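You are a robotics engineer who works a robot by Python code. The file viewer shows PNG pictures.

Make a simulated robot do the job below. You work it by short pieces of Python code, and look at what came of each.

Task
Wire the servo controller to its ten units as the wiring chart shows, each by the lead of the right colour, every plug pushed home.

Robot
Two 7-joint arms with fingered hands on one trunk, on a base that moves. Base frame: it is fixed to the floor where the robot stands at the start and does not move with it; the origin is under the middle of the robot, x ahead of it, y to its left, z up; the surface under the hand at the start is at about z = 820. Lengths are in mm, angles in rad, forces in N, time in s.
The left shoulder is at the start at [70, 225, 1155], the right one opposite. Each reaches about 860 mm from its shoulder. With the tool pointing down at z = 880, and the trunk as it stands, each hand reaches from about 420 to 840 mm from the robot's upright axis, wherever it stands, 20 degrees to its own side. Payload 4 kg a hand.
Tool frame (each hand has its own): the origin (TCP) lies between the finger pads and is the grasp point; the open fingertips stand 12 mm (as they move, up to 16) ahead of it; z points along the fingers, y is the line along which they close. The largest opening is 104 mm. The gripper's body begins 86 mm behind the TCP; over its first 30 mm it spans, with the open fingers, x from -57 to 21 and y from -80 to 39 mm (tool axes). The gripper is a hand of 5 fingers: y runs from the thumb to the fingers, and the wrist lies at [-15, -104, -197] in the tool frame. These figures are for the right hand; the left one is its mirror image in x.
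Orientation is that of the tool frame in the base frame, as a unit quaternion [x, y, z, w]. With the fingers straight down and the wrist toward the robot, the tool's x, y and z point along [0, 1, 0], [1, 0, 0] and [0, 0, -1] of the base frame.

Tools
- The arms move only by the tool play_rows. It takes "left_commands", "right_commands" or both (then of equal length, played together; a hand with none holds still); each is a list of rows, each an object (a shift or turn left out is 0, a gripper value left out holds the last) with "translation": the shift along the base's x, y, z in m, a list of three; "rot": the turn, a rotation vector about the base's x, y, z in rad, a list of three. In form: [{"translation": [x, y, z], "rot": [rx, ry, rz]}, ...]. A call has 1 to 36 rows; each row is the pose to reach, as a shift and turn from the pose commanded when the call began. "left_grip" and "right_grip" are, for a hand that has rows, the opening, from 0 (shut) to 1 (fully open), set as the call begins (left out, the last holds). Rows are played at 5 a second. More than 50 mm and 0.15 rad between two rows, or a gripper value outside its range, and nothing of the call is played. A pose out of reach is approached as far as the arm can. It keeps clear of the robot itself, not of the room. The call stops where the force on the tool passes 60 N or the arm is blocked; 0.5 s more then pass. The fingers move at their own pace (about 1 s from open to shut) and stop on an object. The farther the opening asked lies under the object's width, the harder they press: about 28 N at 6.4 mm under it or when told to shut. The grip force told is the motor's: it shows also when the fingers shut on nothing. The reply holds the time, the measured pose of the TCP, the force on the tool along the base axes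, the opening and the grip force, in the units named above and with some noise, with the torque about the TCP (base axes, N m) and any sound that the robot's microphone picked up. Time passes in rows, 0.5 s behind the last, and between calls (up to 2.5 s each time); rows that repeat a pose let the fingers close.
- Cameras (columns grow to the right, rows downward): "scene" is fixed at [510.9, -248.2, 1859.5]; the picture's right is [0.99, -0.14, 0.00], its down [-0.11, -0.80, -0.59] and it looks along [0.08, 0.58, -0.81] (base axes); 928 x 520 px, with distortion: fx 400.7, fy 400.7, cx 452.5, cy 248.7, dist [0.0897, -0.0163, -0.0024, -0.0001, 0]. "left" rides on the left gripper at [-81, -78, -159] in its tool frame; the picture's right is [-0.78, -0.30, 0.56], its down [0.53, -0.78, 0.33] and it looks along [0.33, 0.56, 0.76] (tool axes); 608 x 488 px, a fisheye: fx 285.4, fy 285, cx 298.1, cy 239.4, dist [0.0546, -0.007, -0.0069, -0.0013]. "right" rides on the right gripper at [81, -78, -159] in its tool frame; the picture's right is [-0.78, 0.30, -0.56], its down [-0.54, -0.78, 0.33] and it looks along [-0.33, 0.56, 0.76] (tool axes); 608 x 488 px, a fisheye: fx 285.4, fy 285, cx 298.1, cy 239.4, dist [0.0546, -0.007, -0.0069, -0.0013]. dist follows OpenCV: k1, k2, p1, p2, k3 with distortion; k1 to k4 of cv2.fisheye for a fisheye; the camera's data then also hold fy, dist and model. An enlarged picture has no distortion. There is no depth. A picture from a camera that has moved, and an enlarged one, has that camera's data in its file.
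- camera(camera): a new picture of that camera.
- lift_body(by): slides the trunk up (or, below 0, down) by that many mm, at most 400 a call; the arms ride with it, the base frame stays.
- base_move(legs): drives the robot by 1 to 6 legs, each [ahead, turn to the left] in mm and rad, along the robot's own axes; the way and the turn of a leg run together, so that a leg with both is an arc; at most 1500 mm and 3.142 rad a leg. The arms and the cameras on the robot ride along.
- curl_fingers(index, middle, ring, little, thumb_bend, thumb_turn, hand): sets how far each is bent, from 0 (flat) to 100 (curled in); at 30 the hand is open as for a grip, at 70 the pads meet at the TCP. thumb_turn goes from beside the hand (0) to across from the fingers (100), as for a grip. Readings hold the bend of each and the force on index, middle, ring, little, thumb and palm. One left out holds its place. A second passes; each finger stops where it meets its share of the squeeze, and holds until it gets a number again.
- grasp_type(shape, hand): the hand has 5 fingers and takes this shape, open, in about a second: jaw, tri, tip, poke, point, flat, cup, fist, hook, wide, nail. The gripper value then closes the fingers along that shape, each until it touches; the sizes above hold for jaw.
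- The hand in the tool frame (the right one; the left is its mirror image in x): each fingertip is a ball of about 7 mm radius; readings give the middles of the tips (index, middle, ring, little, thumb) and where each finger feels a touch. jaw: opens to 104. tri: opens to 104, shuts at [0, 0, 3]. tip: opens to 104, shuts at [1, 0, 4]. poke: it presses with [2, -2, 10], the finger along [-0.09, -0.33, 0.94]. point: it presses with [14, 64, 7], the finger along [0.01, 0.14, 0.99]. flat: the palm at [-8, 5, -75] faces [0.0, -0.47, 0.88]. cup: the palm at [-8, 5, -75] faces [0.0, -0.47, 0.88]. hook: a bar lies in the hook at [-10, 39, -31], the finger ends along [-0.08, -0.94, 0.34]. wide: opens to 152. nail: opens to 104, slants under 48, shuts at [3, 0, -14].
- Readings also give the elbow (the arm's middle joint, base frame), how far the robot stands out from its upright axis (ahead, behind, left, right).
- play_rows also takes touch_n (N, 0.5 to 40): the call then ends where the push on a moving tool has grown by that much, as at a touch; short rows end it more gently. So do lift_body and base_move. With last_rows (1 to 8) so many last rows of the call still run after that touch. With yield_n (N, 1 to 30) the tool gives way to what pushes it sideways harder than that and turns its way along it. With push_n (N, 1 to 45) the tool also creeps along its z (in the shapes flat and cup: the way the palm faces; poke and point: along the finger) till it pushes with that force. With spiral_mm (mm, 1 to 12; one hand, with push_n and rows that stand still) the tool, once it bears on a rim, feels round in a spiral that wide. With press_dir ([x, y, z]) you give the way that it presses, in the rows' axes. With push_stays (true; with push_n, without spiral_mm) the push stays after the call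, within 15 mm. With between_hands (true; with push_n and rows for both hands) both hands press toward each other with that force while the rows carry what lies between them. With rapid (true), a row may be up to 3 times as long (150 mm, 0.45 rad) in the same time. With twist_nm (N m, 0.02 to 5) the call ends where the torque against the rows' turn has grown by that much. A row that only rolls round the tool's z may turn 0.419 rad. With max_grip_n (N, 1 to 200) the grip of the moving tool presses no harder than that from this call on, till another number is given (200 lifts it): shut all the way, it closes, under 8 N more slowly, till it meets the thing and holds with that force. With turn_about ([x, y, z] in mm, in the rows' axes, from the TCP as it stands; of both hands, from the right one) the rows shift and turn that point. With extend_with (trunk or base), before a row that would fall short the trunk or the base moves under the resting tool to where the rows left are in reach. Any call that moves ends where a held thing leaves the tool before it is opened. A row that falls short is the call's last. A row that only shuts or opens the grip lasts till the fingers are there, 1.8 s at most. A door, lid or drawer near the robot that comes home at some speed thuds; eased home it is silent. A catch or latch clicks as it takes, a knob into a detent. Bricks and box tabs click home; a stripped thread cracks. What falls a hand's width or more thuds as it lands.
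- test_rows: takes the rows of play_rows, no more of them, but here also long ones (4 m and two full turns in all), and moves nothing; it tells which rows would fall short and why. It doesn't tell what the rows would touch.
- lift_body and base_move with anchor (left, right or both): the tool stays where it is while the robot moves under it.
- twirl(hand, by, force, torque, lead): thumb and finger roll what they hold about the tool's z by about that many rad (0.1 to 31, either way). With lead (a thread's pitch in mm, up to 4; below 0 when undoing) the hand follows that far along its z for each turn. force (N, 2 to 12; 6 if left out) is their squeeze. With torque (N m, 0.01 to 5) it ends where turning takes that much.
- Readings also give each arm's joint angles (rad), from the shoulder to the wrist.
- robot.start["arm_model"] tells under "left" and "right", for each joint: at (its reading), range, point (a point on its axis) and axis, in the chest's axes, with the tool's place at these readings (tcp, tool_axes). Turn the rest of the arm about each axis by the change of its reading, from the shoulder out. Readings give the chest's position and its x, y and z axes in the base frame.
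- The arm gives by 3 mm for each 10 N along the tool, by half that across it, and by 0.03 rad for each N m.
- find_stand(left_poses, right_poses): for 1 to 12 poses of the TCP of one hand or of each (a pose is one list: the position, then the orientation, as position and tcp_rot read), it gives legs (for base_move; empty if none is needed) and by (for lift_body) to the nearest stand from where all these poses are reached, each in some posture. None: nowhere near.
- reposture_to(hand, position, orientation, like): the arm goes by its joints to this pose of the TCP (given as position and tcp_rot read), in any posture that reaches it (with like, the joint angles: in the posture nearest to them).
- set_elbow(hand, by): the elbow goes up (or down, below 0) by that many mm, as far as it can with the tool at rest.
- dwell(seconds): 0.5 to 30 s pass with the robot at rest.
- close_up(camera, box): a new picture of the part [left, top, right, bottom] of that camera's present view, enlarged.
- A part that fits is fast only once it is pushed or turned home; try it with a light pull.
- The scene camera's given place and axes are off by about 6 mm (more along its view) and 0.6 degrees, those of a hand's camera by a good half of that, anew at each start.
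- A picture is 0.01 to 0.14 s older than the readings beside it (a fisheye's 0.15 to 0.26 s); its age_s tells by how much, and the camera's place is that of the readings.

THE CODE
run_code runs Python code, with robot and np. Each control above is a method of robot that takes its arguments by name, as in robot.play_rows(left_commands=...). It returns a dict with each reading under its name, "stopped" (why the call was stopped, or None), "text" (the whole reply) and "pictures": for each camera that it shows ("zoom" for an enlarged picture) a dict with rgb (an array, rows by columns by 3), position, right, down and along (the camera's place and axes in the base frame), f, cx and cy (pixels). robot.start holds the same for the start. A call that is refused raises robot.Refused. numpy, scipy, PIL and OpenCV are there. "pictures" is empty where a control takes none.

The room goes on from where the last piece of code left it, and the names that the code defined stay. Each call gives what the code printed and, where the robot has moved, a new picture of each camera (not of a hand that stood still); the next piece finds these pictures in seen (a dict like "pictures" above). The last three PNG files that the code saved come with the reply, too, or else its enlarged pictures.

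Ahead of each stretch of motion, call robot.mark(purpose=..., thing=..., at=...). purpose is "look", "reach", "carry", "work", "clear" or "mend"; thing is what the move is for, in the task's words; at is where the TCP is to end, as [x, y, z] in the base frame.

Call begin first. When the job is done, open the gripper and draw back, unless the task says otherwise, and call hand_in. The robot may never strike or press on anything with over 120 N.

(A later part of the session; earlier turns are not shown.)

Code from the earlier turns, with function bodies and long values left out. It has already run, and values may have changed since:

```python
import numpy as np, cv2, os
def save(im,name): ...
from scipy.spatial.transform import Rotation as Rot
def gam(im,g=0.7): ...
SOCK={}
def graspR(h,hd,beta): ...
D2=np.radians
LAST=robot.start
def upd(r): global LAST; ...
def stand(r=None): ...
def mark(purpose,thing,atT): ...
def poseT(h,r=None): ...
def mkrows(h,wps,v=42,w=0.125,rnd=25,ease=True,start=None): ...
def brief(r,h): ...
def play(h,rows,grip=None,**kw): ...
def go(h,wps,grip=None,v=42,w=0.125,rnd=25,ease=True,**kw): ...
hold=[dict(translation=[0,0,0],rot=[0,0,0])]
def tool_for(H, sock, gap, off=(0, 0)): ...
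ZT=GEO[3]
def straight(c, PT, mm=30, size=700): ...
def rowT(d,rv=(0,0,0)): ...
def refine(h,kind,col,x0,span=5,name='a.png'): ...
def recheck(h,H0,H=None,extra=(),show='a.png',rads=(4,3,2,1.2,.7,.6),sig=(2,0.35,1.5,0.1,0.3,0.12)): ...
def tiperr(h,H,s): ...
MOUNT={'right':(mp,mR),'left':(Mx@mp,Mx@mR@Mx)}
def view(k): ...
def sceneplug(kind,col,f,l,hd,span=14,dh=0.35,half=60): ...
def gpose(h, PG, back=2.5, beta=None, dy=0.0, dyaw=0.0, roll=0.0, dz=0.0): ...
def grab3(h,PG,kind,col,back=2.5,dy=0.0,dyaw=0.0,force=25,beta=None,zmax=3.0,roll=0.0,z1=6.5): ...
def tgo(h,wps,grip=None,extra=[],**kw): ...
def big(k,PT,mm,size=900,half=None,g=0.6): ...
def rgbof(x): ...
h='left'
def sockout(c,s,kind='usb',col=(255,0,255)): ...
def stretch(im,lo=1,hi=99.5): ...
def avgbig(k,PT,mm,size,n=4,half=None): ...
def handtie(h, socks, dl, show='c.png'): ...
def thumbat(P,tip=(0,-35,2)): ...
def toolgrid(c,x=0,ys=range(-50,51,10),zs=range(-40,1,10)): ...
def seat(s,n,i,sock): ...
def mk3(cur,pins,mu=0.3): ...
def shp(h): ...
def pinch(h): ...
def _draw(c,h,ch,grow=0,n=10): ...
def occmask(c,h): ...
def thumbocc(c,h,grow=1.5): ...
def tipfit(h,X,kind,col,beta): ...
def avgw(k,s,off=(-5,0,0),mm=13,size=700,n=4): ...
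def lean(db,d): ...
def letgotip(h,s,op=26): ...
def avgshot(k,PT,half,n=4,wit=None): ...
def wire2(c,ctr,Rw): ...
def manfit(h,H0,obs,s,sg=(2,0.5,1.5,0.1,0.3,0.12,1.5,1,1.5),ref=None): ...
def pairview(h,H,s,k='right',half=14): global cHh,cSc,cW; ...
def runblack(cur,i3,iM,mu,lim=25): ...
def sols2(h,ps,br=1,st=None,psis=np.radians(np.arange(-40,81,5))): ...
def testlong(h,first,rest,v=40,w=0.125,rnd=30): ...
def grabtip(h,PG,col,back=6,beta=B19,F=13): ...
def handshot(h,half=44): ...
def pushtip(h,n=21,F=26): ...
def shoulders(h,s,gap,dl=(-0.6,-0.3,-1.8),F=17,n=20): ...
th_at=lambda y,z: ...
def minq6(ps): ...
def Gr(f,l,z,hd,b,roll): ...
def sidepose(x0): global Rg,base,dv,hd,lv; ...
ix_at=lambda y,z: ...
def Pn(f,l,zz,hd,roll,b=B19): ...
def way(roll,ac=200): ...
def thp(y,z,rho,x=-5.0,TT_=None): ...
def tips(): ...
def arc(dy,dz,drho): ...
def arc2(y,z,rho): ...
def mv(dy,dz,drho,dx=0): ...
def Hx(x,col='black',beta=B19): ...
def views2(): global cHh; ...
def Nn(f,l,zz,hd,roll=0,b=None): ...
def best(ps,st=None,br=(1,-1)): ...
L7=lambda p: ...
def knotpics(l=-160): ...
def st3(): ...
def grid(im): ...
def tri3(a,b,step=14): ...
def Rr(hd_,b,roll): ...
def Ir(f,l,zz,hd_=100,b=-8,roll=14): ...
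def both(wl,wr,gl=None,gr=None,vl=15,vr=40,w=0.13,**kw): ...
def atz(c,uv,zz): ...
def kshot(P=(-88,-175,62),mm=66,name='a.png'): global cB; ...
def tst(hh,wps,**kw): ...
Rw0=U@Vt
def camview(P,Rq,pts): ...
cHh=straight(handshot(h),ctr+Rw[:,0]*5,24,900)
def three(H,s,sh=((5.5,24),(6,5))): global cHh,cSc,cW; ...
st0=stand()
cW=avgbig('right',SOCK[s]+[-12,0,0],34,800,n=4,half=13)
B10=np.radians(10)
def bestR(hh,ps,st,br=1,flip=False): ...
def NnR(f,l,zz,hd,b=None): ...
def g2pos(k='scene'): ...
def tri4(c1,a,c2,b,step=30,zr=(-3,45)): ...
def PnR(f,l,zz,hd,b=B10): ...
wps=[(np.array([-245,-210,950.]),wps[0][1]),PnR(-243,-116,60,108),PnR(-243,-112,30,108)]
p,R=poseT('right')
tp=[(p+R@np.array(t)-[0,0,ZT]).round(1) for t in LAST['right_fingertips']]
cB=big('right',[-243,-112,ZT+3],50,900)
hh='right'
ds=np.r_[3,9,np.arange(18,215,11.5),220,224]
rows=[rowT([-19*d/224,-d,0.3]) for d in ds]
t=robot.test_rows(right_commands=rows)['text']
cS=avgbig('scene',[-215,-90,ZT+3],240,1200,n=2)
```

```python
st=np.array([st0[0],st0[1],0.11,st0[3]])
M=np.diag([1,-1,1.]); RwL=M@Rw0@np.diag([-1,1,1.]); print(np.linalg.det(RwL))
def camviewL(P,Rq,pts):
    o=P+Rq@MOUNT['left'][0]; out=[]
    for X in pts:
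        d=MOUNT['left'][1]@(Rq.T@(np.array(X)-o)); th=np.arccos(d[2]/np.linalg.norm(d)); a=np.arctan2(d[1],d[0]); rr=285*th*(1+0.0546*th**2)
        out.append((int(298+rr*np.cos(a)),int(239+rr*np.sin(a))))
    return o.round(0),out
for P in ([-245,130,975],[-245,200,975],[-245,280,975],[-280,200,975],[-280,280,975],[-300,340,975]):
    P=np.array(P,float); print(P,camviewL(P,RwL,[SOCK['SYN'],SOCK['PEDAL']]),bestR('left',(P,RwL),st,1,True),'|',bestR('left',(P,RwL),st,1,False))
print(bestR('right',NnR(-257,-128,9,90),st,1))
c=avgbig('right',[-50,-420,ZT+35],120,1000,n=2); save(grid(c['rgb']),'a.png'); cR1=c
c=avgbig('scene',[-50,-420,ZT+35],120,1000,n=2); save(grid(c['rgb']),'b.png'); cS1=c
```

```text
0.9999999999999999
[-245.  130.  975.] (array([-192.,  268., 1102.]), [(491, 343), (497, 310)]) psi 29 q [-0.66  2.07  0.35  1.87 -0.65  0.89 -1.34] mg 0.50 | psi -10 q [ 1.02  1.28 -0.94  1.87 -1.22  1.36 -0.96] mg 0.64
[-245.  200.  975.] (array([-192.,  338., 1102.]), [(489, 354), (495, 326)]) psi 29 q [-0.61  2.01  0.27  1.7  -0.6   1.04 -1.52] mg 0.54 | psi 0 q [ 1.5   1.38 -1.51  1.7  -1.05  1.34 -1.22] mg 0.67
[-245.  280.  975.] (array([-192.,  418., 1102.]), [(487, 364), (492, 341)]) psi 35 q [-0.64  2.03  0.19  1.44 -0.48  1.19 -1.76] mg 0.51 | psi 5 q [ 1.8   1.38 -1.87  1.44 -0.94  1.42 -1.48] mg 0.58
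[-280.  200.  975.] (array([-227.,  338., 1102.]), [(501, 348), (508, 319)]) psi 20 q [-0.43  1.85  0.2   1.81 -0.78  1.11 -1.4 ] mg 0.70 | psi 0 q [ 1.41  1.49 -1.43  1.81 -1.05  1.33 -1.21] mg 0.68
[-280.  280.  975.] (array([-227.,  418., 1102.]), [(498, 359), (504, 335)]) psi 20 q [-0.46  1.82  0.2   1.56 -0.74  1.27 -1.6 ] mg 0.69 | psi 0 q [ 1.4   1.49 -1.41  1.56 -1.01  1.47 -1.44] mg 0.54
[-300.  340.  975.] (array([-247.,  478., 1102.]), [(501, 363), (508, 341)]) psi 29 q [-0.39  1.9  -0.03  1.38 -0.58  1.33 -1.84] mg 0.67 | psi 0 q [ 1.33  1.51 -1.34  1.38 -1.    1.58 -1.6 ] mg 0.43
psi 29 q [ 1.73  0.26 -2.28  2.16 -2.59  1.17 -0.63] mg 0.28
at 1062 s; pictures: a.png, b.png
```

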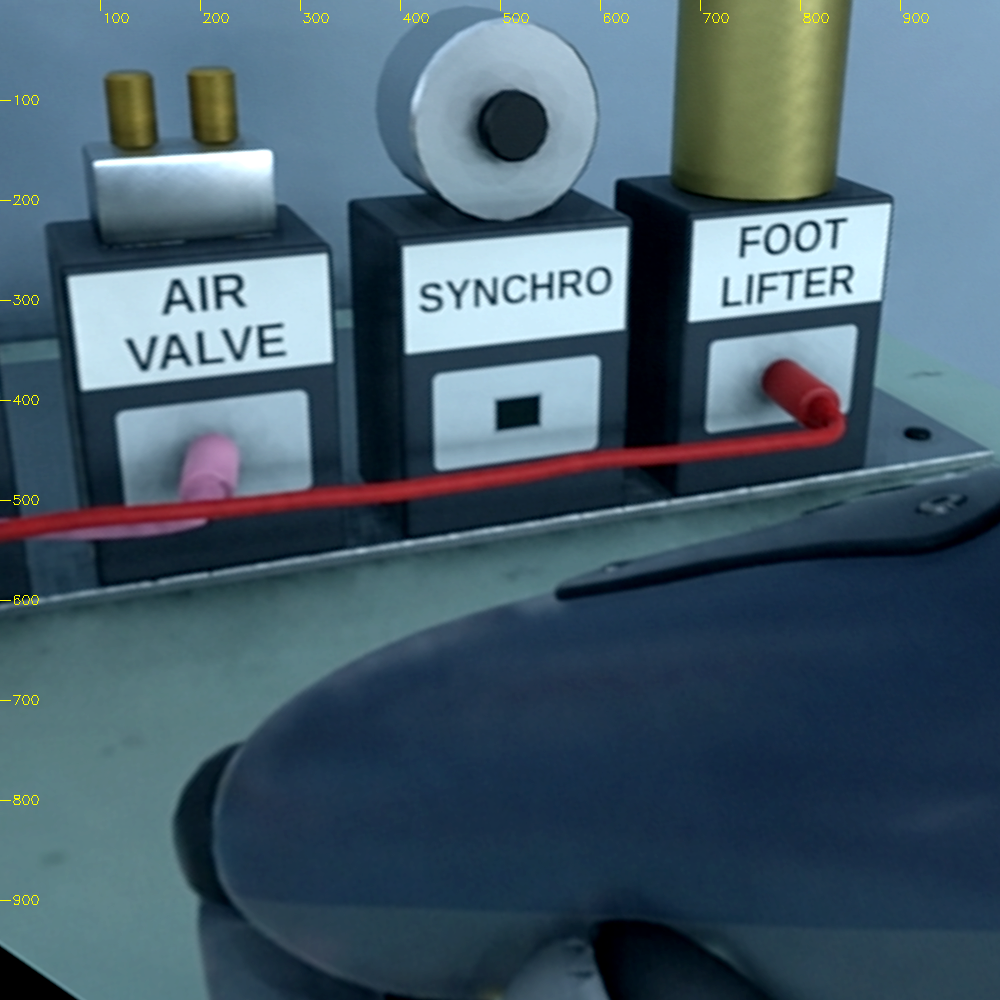

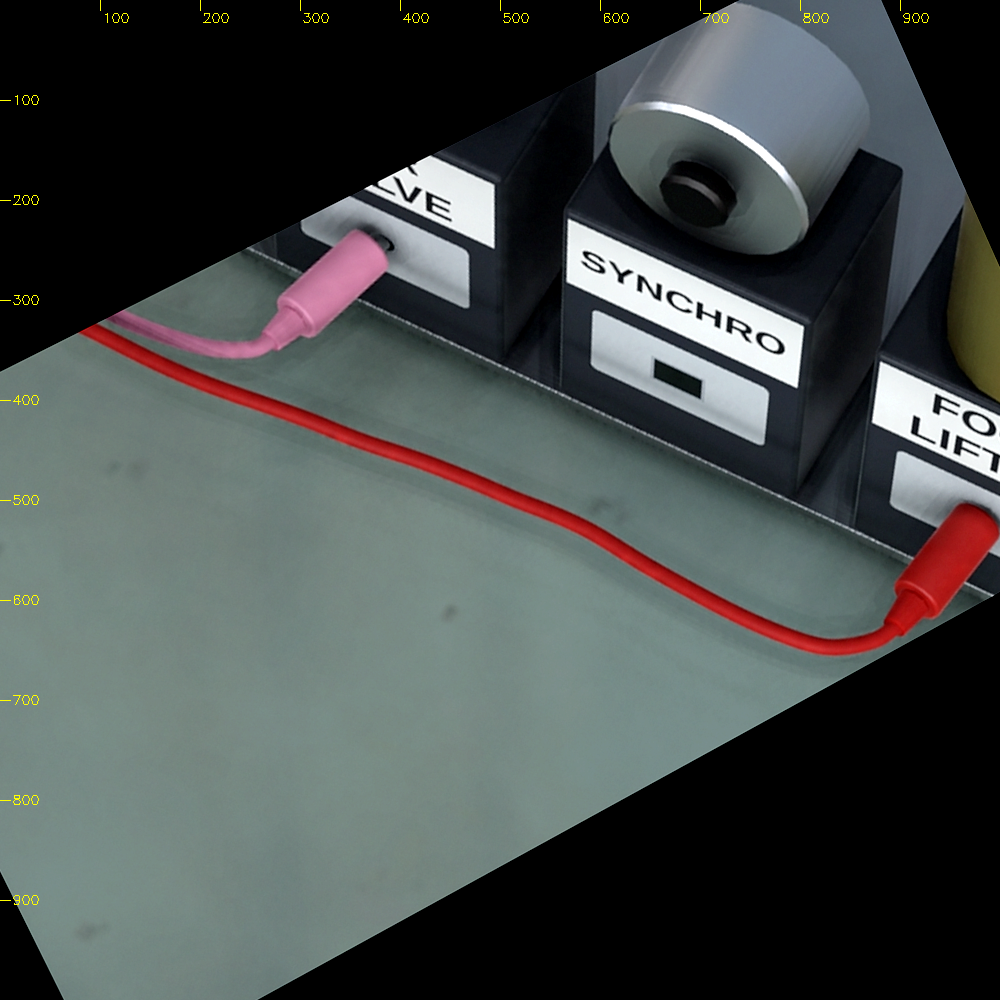

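```python
print(tri4(cS1,[(100,335),(200,385),(330,432),(450,475),(570,520),(680,585),(780,635),(840,647)],cR1,[(0,530),(200,508),(400,487),(600,460),(800,438),(835,428)],step=70,zr=(0,70)))
pr_,Rr0=poseT('right')
wl=[Pn(-205,150,30,88,0,b=B10)]; wr=[(pr_+[0,2,12],Rr0),(pr_+[2,15,55],Rr0)]
mark('clear','orange and purple leads',wl[0][0])
r=both(wl,wr,gr=20/104,vl=18,vr=14)
r=play(h,[rowT(d) for d in ([0,0,0],[0,0,2],[0,0,14],[-4,0,36],[-10,0,60],[-14,0,75])],grip=26/104)
cS=avgbig('scene',[-215,-60,ZT+3],300,1200,n=2); save(grid(cS['rgb']),'b.png')
```

```text
[[ -63.6 -318.    51.3    0. ]
 [ -64.6 -335.    51.2    0.1]
 [ -63.  -351.1   49.6    0.1]
 [ -60.4 -367.    47.7    0. ]
 [ -57.8 -382.9   45.9    0.1]
 [ -55.5 -398.9   44.6    0.2]
 [ -53.  -414.8   43.4    0.1]
 [ -50.8 -430.7   42.3    0.1]
 [ -50.7 -446.9   41.9    0. ]
 [ -52.9 -463.4   42.3    0.2]
 [ -54.6 -479.6   42.2    0.1]
 [ -54.3 -495.6   41.7    0.2]
 [ -49.4 -510.3   39.9    0. ]]
t1063.5 left at [-205.6  147.3  851.8] F(tab) [ 0.3 -0.1 -1.5] open 0.1 grip 4.4 q [-0.64  1.99 -0.02  1.73 -1.03  1.49  0.57] | stopped: None | left joints allow a turn about the tool's z of: [2.793, -4.538] ; right joints allow a turn about the tool's z of: [6.109, -0.349]
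t1063.5 right at [-261.  -321.4  882.8] F(tab) [ 0.1  0.6 -0.3] open 19.6 grip 0.0 q [ 1.39  0.46 -1.6   1.96 -2.12  0.96 -2.24] | stopped: None | left joints allow a turn about the tool's z of: [2.793, -4.538] ; right joints allow a turn about the tool's z of: [6.109, -0.349]
t1066.1 left at [-218.   146.4  928. ] F(tab) [-1.  -0.4  0.4] open 28.0 grip 0.0 q [-0.28  2.04 -0.21  1.83 -0.98  1.63  0.6 ] | stopped: None | left joints allow a turn about the tool's z of: [2.094, -3.142]
at 1066 s; pictures: scene, right, left, b.png
```

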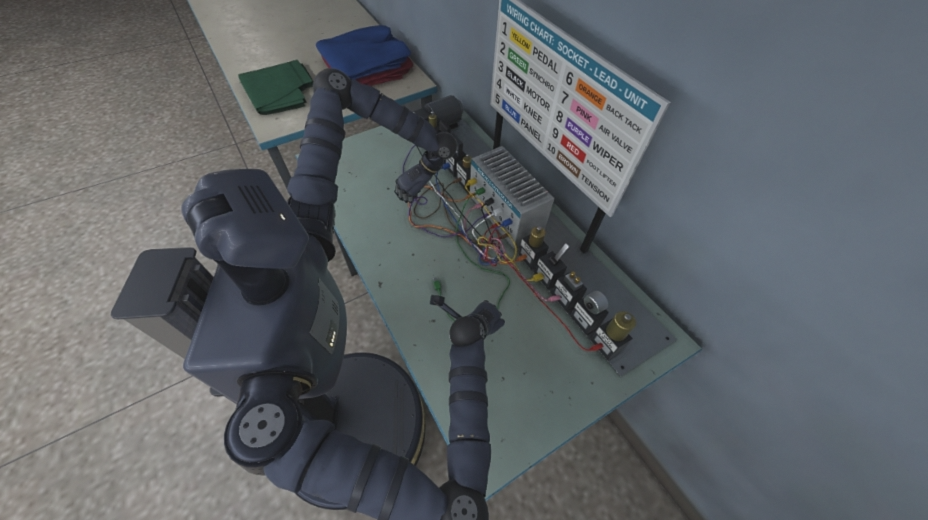

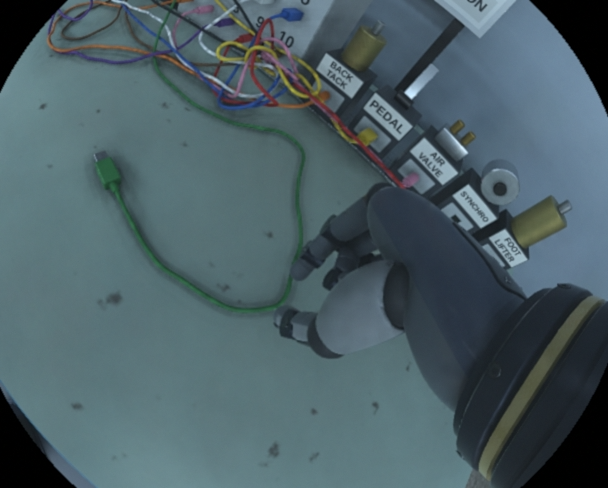

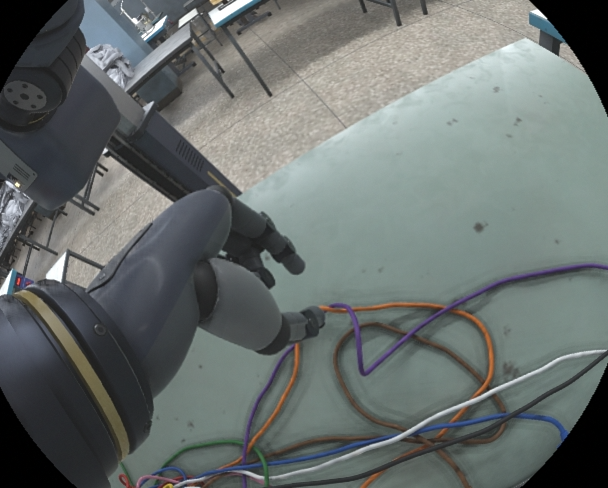

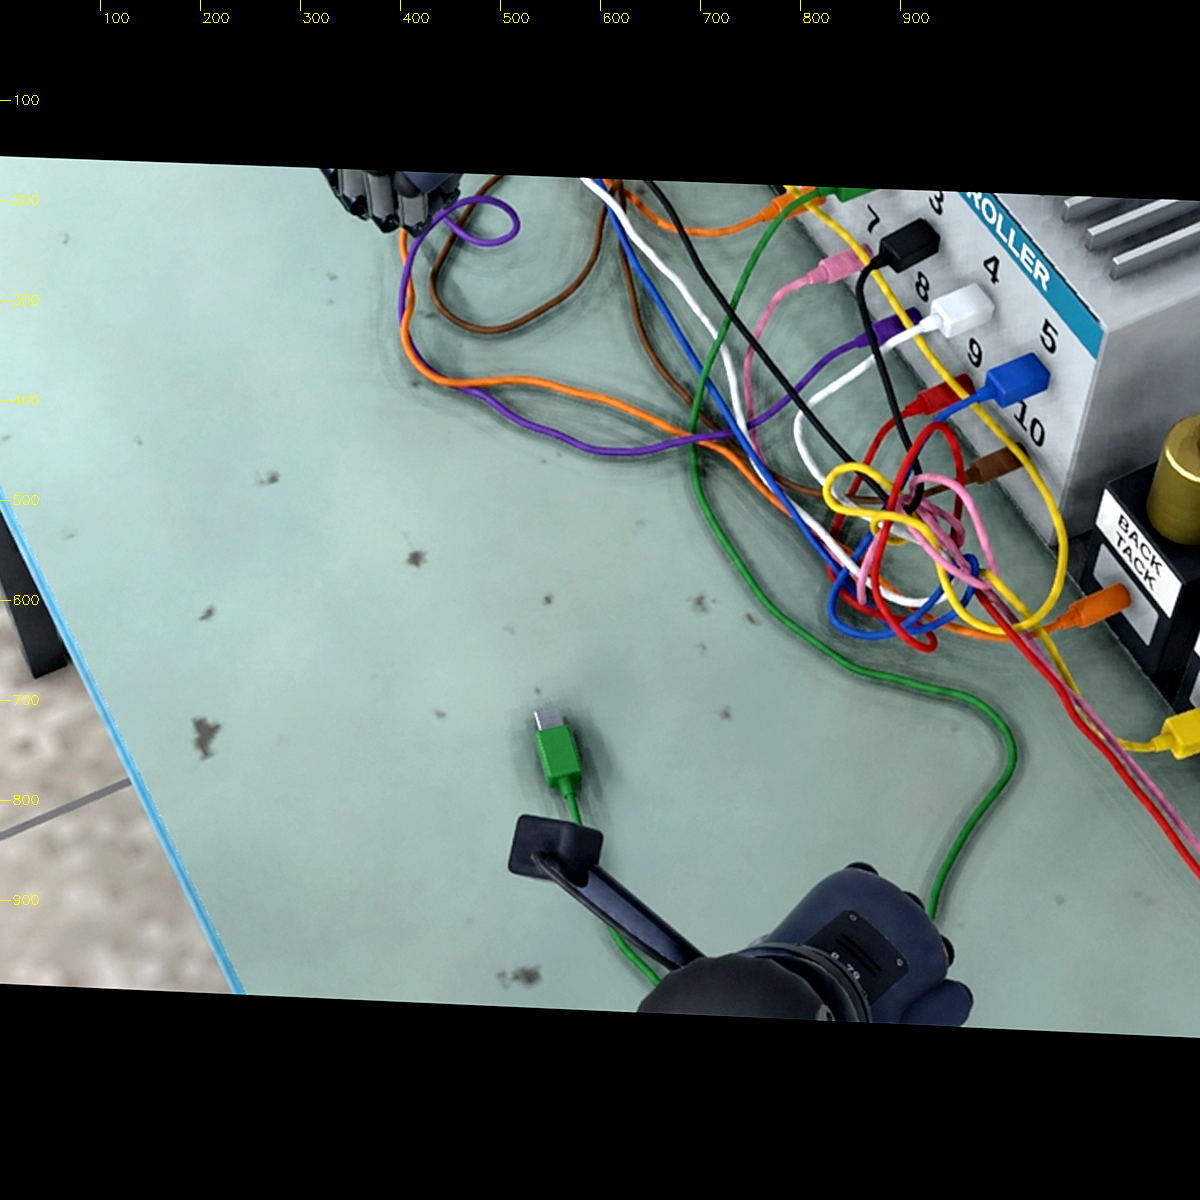

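```python
xS,im=sceneplug('usb','green',-257,-135,D2(82)); save(im,'a.png')
mark('reach','green plug',np.r_[xS[:2],ZT+0])
r=upd(robot.base_move(legs=[[0,0.58]])); brief(r,'left'); brief(r,'right'); print(stand())
r=upd(robot.grasp_type(shape='nail',hand='right'))
```

```text
green score 0.62 [-275.7 -132.4  824.6] hd 76.2 pitch 0.1 roll -2.9
t1068.3 left at [-471.3  352.   926.6] F(tab) [ 0.2 -0.1  0.2] open 28.0 grip 0.0 q [-0.28  2.04 -0.21  1.83 -0.97  1.63  0.6 ] | stopped: None | 
t1068.3 right at [-249.5  -59.1  882.8] F(tab) [-0.8 -0.2  0.5] open 19.6 grip 0.0 q [ 1.39  0.46 -1.6   1.96 -2.12  0.96 -2.24] | stopped: None | 
[-689.813 -174.966    0.117 1146.9  ]
at 1069 s; pictures: scene, right, left, a.png
```

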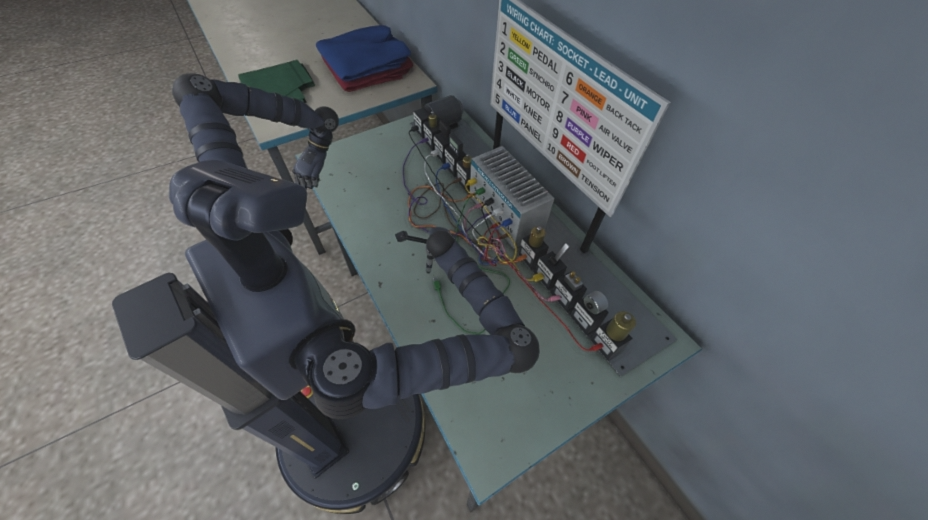

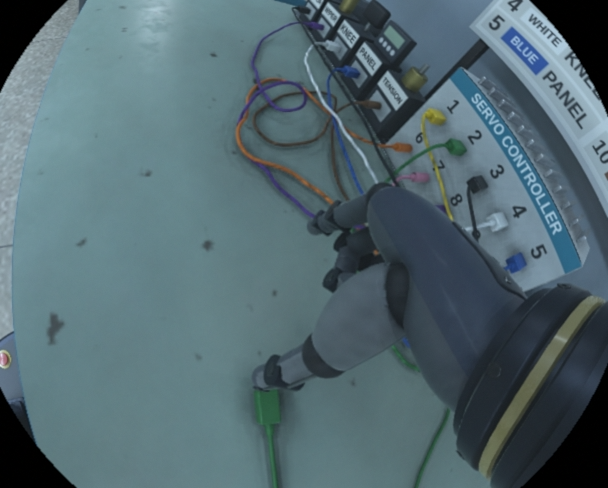

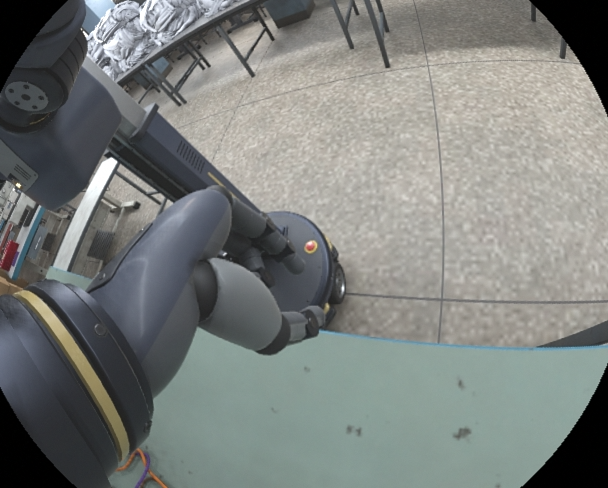

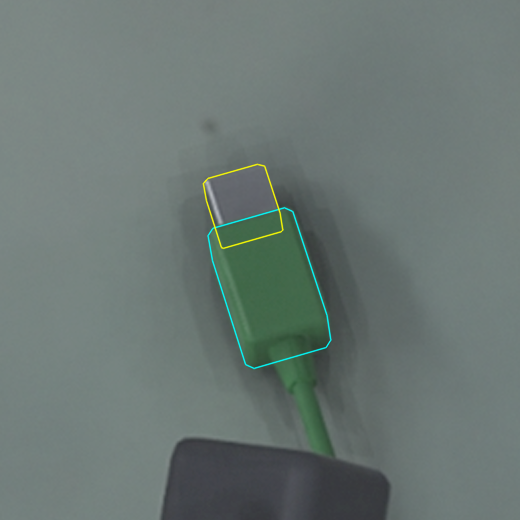

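```python
h='right'
PG=xS.copy()
tgt,Rg=gpose(h,PG,4.0)
wr=[(tgt+[0,0,26],Rg)]
WL=(np.array([-262,190,972.]),RwL)
wl=[WL]
L_=mkrows('left',wl,v=42,w=0.13); R_=mkrows('right',wr,v=20,w=0.09); n=max(len(L_),len(R_)); L_+=[L_[-1]]*(n-len(L_)); R_+=[R_[-1]]*(n-len(R_))
print(n,np.degrees(np.linalg.norm(L_[-1]['rot'])))
t=robot.test_rows(left_commands=L_,right_commands=R_)['text']; print(t[:400])
if 'every row' in t:
    mark('reach','green plug',tgt)
    r=upd(robot.play_rows(left_commands=L_,right_commands=R_,right_grip=24/104,left_grip=1.0)); brief(r,'left'); brief(r,'right')
    PG=refine(h,'usb','green',PG)
```

```text
20 128.9734664013053
every row is in reach
left fingertips at the last pose, as now bent (base frame): [[435.0, 670.0, 953.0], [405.0, 698.0, 993.0], [387.0, 695.0, 999.0], [374.0, 692.0, 1003.0], [441.0, 659.0, 992.0]]
right fingertips at the last pose, as now bent (base frame): [[604.0, 368.0, 838.0], [547.0, 338.0, 883.0], [545.0, 320.0, 886.0], [546.0, 308.0, 890.0], [487.0, 351.0, 839.0]]
t1073.7 left at [-262.9  190.6  974.6] F(tab) [-0.1 -0.1  0.5] open 97.1 grip 0.0 q [-0.64  1.87  0.42  1.77 -0.78  1.11 -1.37] | stopped: None | left joints allow a turn about the tool's z of: [1.745, -1.571] ; right joints allow a turn about the tool's z of: [5.236, -2.443]
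t1073.7 right at [-278.6 -137.2  839. ] F(tab) [-0.1  0.  -0.3] open 23.4 grip 0.0 q [ 1.2   0.42 -1.69  2.24 -2.67  1.76 -0.93] | stopped: None | left joints allow a turn about the tool's z of: [1.745, -1.571] ; right joints allow a turn about the tool's z of: [5.236, -2.443]
green score 0.80 [-275.9 -132.7  825.1] hd 76.6 pitch 0.1 roll 1.1
in tool [ 1.6  1.5 14.2]
at 1075 s; pictures: scene, right, left, a.png
```

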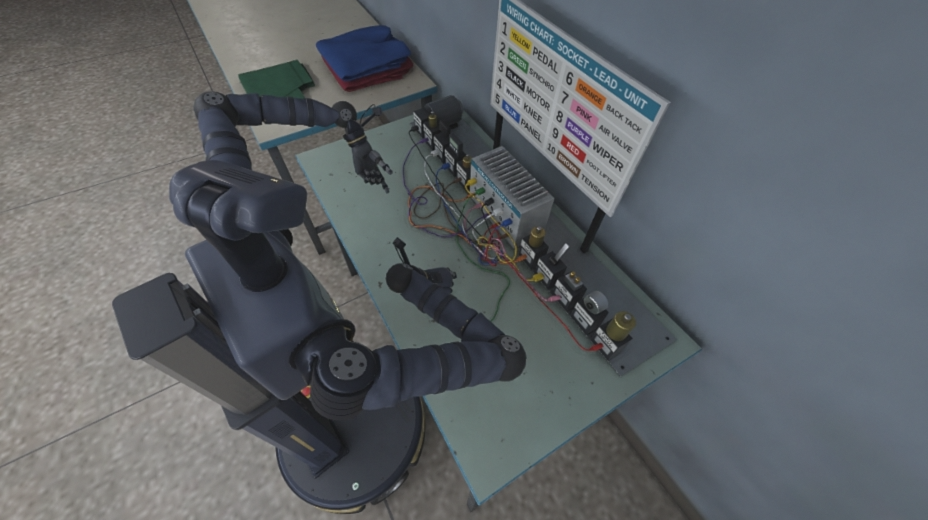

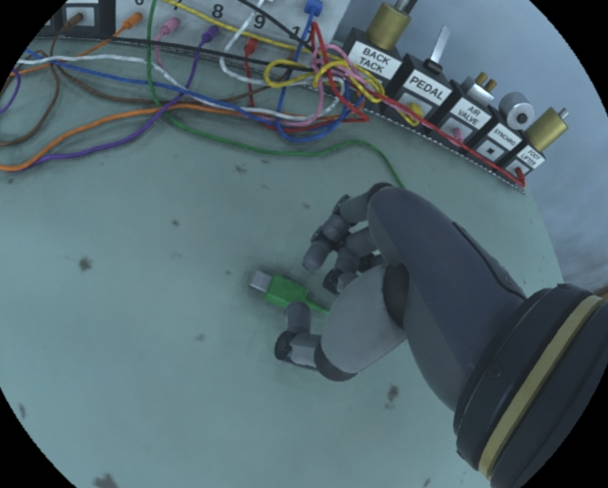

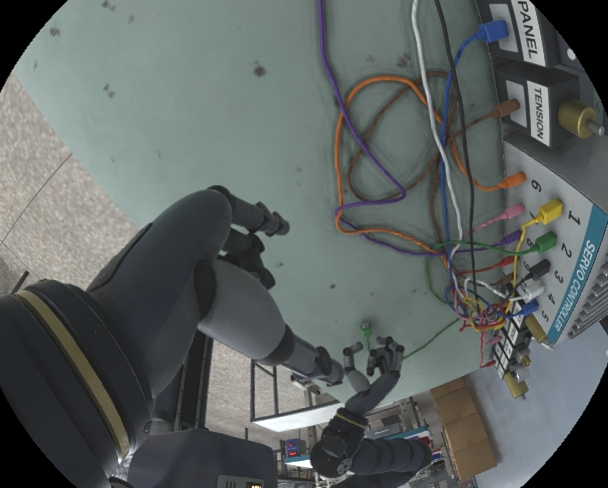

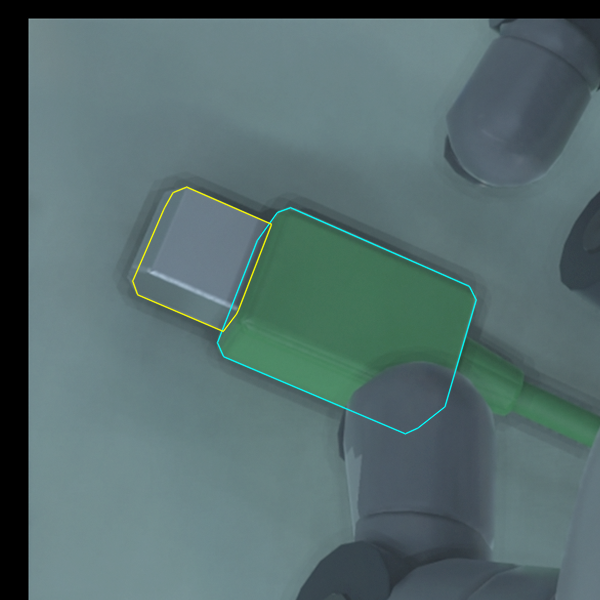

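```python
H0=grab3(h,PG,'usb','green',back=5.0)
c=avgbig('left',SOCK['AIR']+[-15,0,0],75,1000,n=3); save(c['rgb'],'b.png')
```

```text
t1079.8 right at [-274.5 -136.6  813.3] F(tab) [ 0.6 -0.  -0.2] open 24.0 grip 0.1 q [ 1.28  0.4  -1.84  2.19 -2.67  1.66 -0.82] | stopped: stopped in row 12 (right hand): the force on the tool changed by as much as was asked; the commanded pose now lies on the row's line, as far along as the tool got | right joints allow a turn about the tool's z of: [5.236, -0.349] ; stopped in row 12 (right hand): the force on the tool changed by as much as was asked; the commanded pose now lies on the row's line, as far along as the tool got
height over plan 0.3
t1082.1 right at [-274.3 -136.4  813.3] F(tab) [-0.5 -0.7  3. ] open 11.1 grip 25.1 q [ 1.28  0.4  -1.84  2.19 -2.67  1.66 -0.82] | stopped: None | left_mean force: [-0.01, -0.24, -0.17] ; right_mean force: [-0.15, -0.73, 3.1] ; right_touch: [[0.4, 7.3, -8.8], -, -, -, [1.2, -9.4, -9.8]] ; right joints allow a turn about the tool's z of: [5.236, -0.349]
[2.9, 13.0, -13.7] [2.9, -15.0, -15.9] [22.4, 0.0, 0.0, 0.1, 22.8, 0.0]
green score 0.86 [-273.4 -131.9  825.8] hd 73.6 pitch -0.0 roll 0.7
in hand: centre [  8.19  -0.27 -11.06] pinch in plug [-6.1  0.5  2.3] yaw pitch roll [-2.7 -0.4  0.5] sd [0.15 0.15 0.28] [0.4 0.7 1.5]
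at 1088 s; pictures: scene, right, a.png, b.png
```

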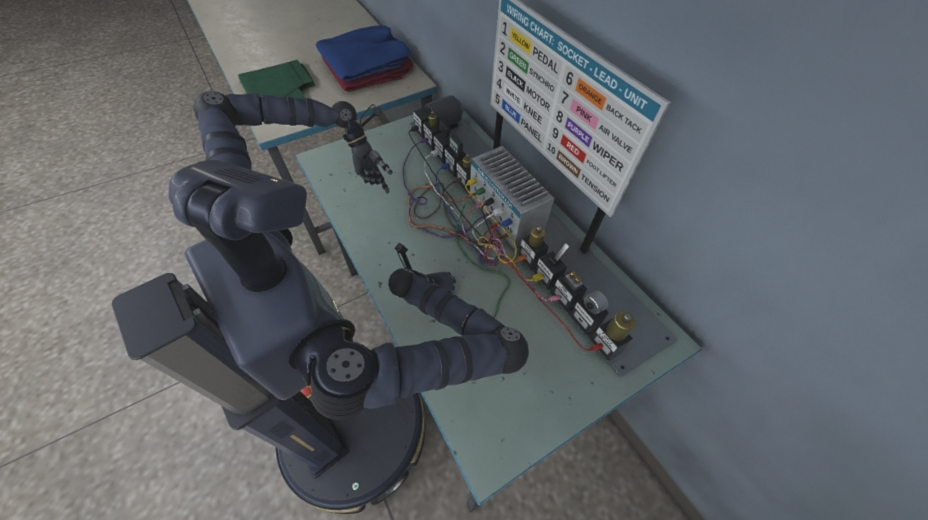

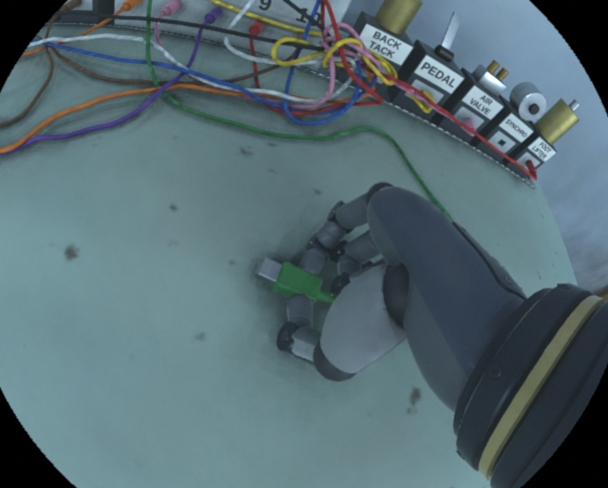

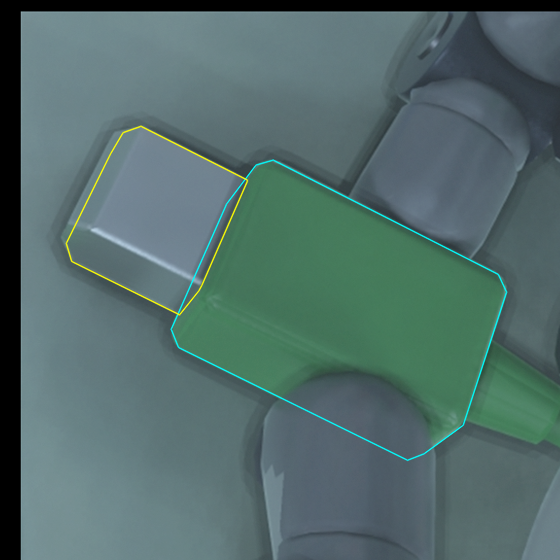

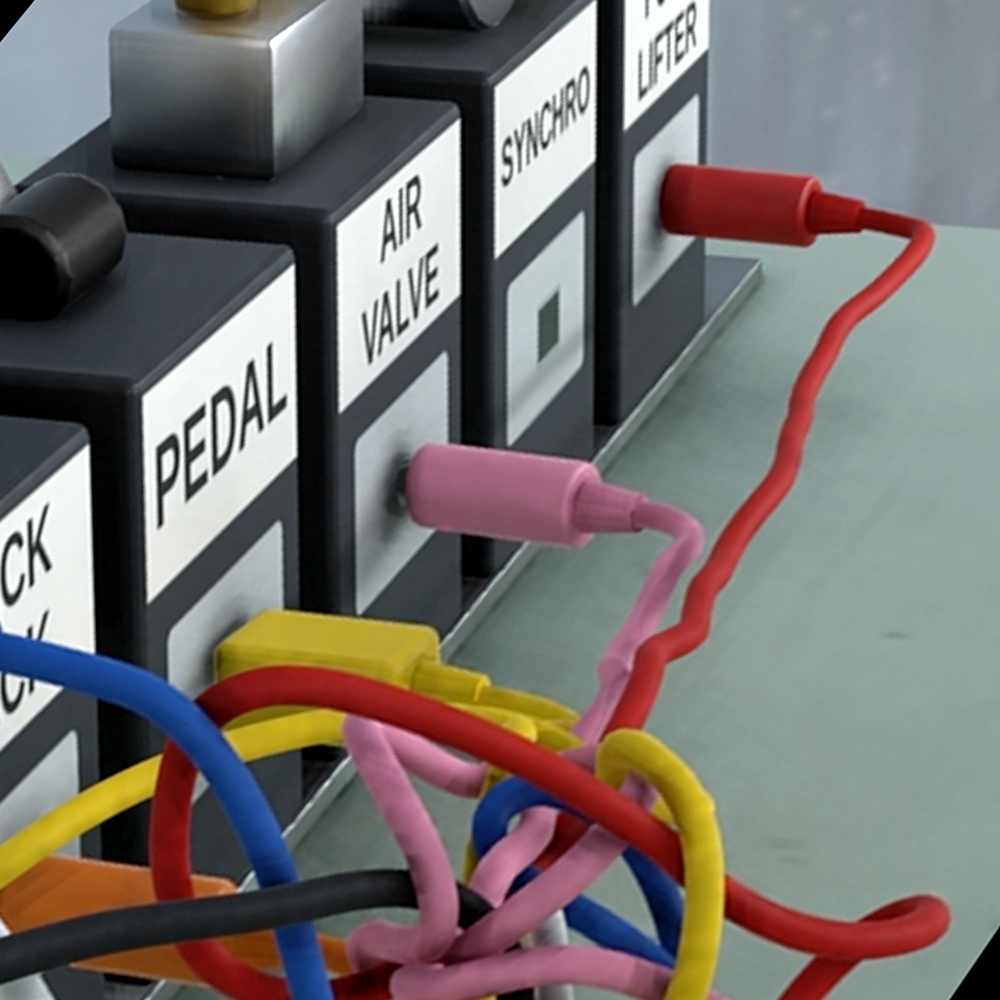

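```python
s='SYN'; H=H0
pre=tool_for(H,s,14,(0,20))
wps=[NnR(-274,-140,40,76),NnR(-262,-260,130,56),NnR(-195,-425,130,15),tool_for(H,s,45,(0,55)),pre]
mark('carry','green plug to SYNCHRO',tool_for(H,s,4)[0])
r=tgo(h,wps,v=34,w=0.11,rnd=40)
H=recheck(h,H0,H); tiperr(h,H,s)
c=avgbig('scene',[-150,-330,ZT+30],260,1100,n=1); save(c['rgb'],'b.png')
c=avgbig('left',SOCK['SYN']+[-40,0,10],70,900,n=2); save(c['rgb'],'c.png')
```

```text
t1093.5 right at [ -46.5 -443.7  861.9] F(tab) [-0.2 -0.  -0.4] open 10.0 grip 25.8 q [ 1.56  0.72 -1.87  1.52 -2.14  1.67 -0.55] | stopped: None | right_touch: [[0.1, 6.5, -8.5], -, -, -, [1.0, -10.1, -9.8]] ; right joints allow a turn about the tool's z of: [4.014, -2.094]
in hand: centre [  7.78  -0.8  -10.17] pinch in plug [-5.9  1.3  2.6] yaw pitch roll [4.5 1.8 2.4] sd [0.2  0.17 0.34] [0.6 1.  2.5]
tip depth -14.2 left 2.5 up 16.1 | yaw 7.0 pitch -2.2 roll 1.6
at 1099 s; pictures: scene, right, a.png, b.png, c.png
```

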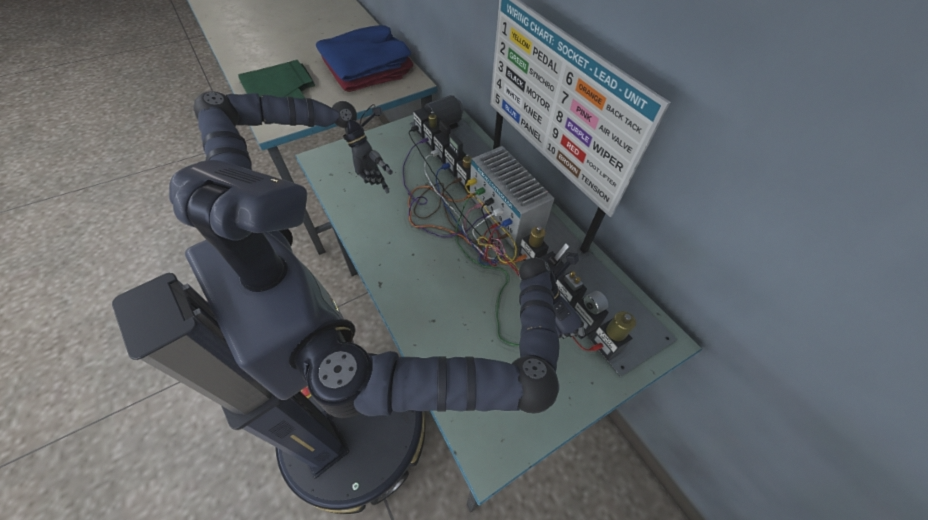

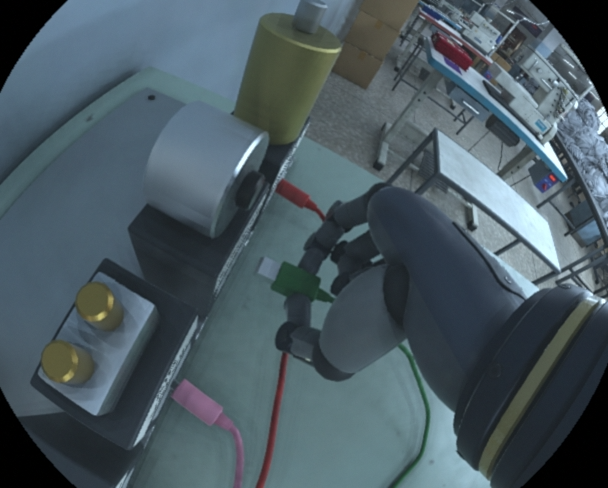

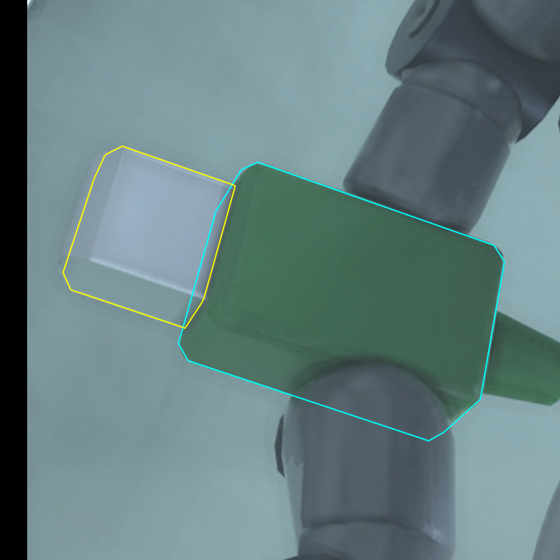

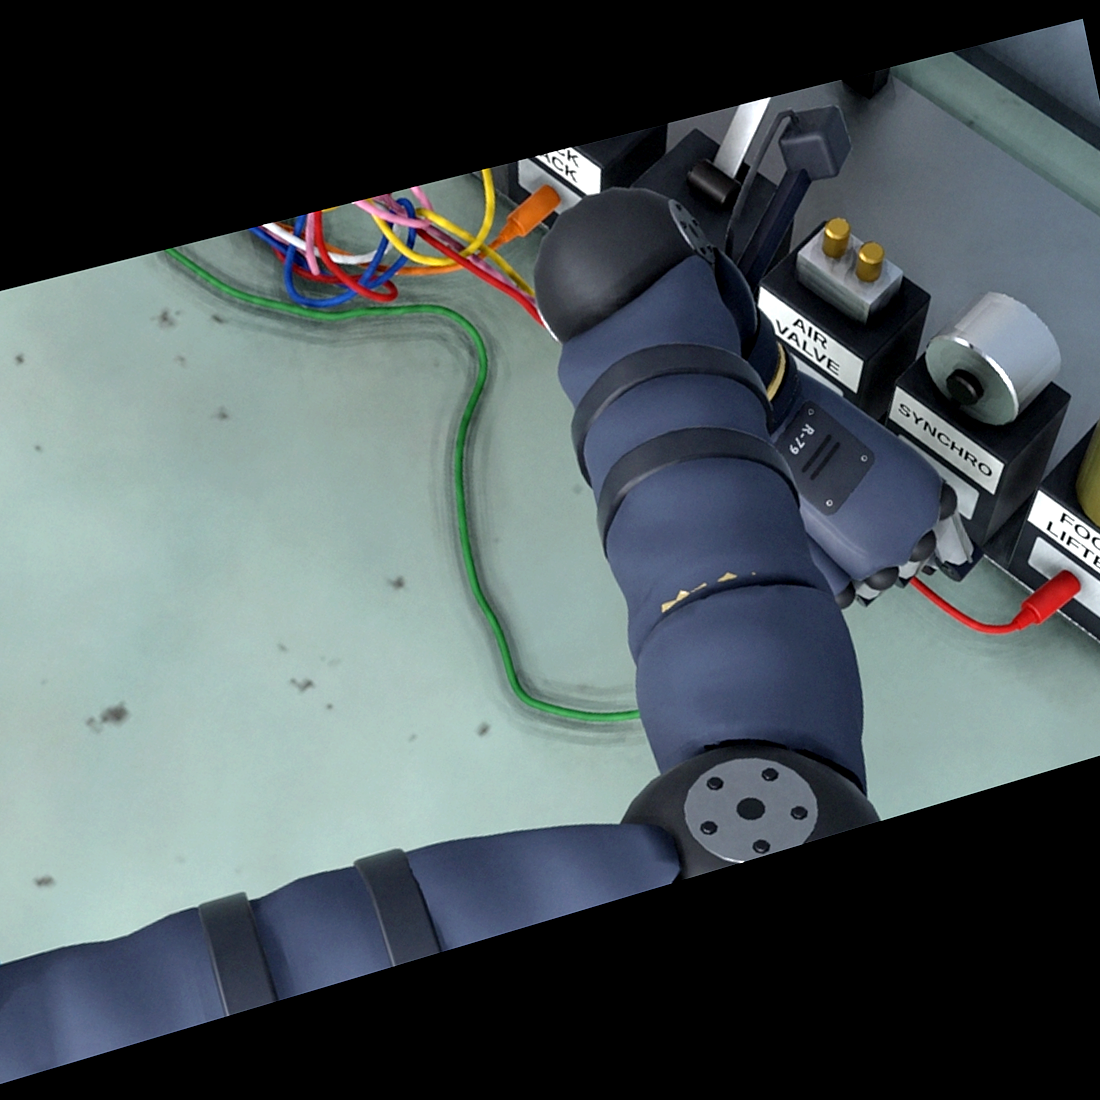

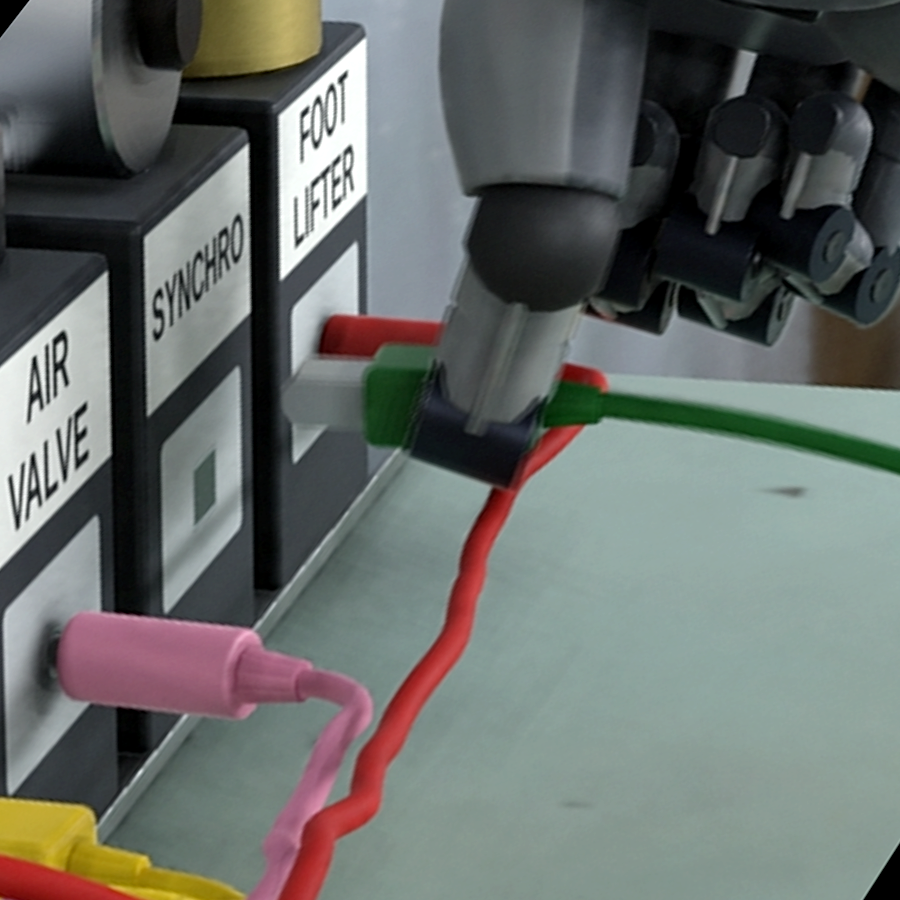

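```python
H0=H
r=go(h,[tool_for(H,s,7,(0,12)),tool_for(H,s,5)],v=6,w=0.04,rnd=4)
def two(H,s,sh=(0,0),k='left'):
    global cW,cHh
    view(h); p,R=poseT(h); ctr=p+R@H['c']; Rw=R@H['R']
    cW=avgbig(k,SOCK[s]+[-14,0,0],24,900,n=4,half=13); cW=dict(cW,cx=cW['cx']+sh[0],cy=cW['cy']+sh[1])
    c0=p+R@(H['x'][:3]); cHh=straight(handshot(h),c0+Rw[:,0]*5,24,900); cHh['rgb']=stretch(gam(cHh['rgb'],0.7)).copy()
    a=wire2(cW,ctr,Rw); sockout(dict(cW,rgb=a),s)
    save(grid(a),'a.png'); save(grid(wire2(cHh,c0,Rw)),'b.png'); tiperr(h,H,s)
H=recheck(h,H0,H,show=None); two(H,s)
print(handtie(h,['FOOT'],[0,0,0]))
```

```text
t1103.0 right at [ -36.3 -441.2  845.9] F(tab) [ 0.2 -0.2  0.6] open 10.2 grip 25.0 q [ 1.52  0.65 -1.86  1.41 -2.15  1.7  -0.45] | stopped: None | right_touch: [[0.7, 7.2, -9.4], -, -, -, [0.9, -10.2, -10.1]] ; right joints allow a turn about the tool's z of: [3.84, -2.269]
in hand: centre [  9.04  -0.81 -10.94] pinch in plug [-5.7  0.4  1.7] yaw pitch roll [-1.6  0.9  2.1] sd [0.17 0.16 0.32] [0.6 1.  3.1]
tip depth -4.1 left -1.2 up 3.0 | yaw -5.9 pitch 1.0 roll 0.2
FOOT hand delta [-0.3 -0.2  0. ] sd [0.1 0.3 0.3]
[[-0.29  -0.199  0.012]]
at 1112 s; pictures: scene, right, a.png, b.png, c.png
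```

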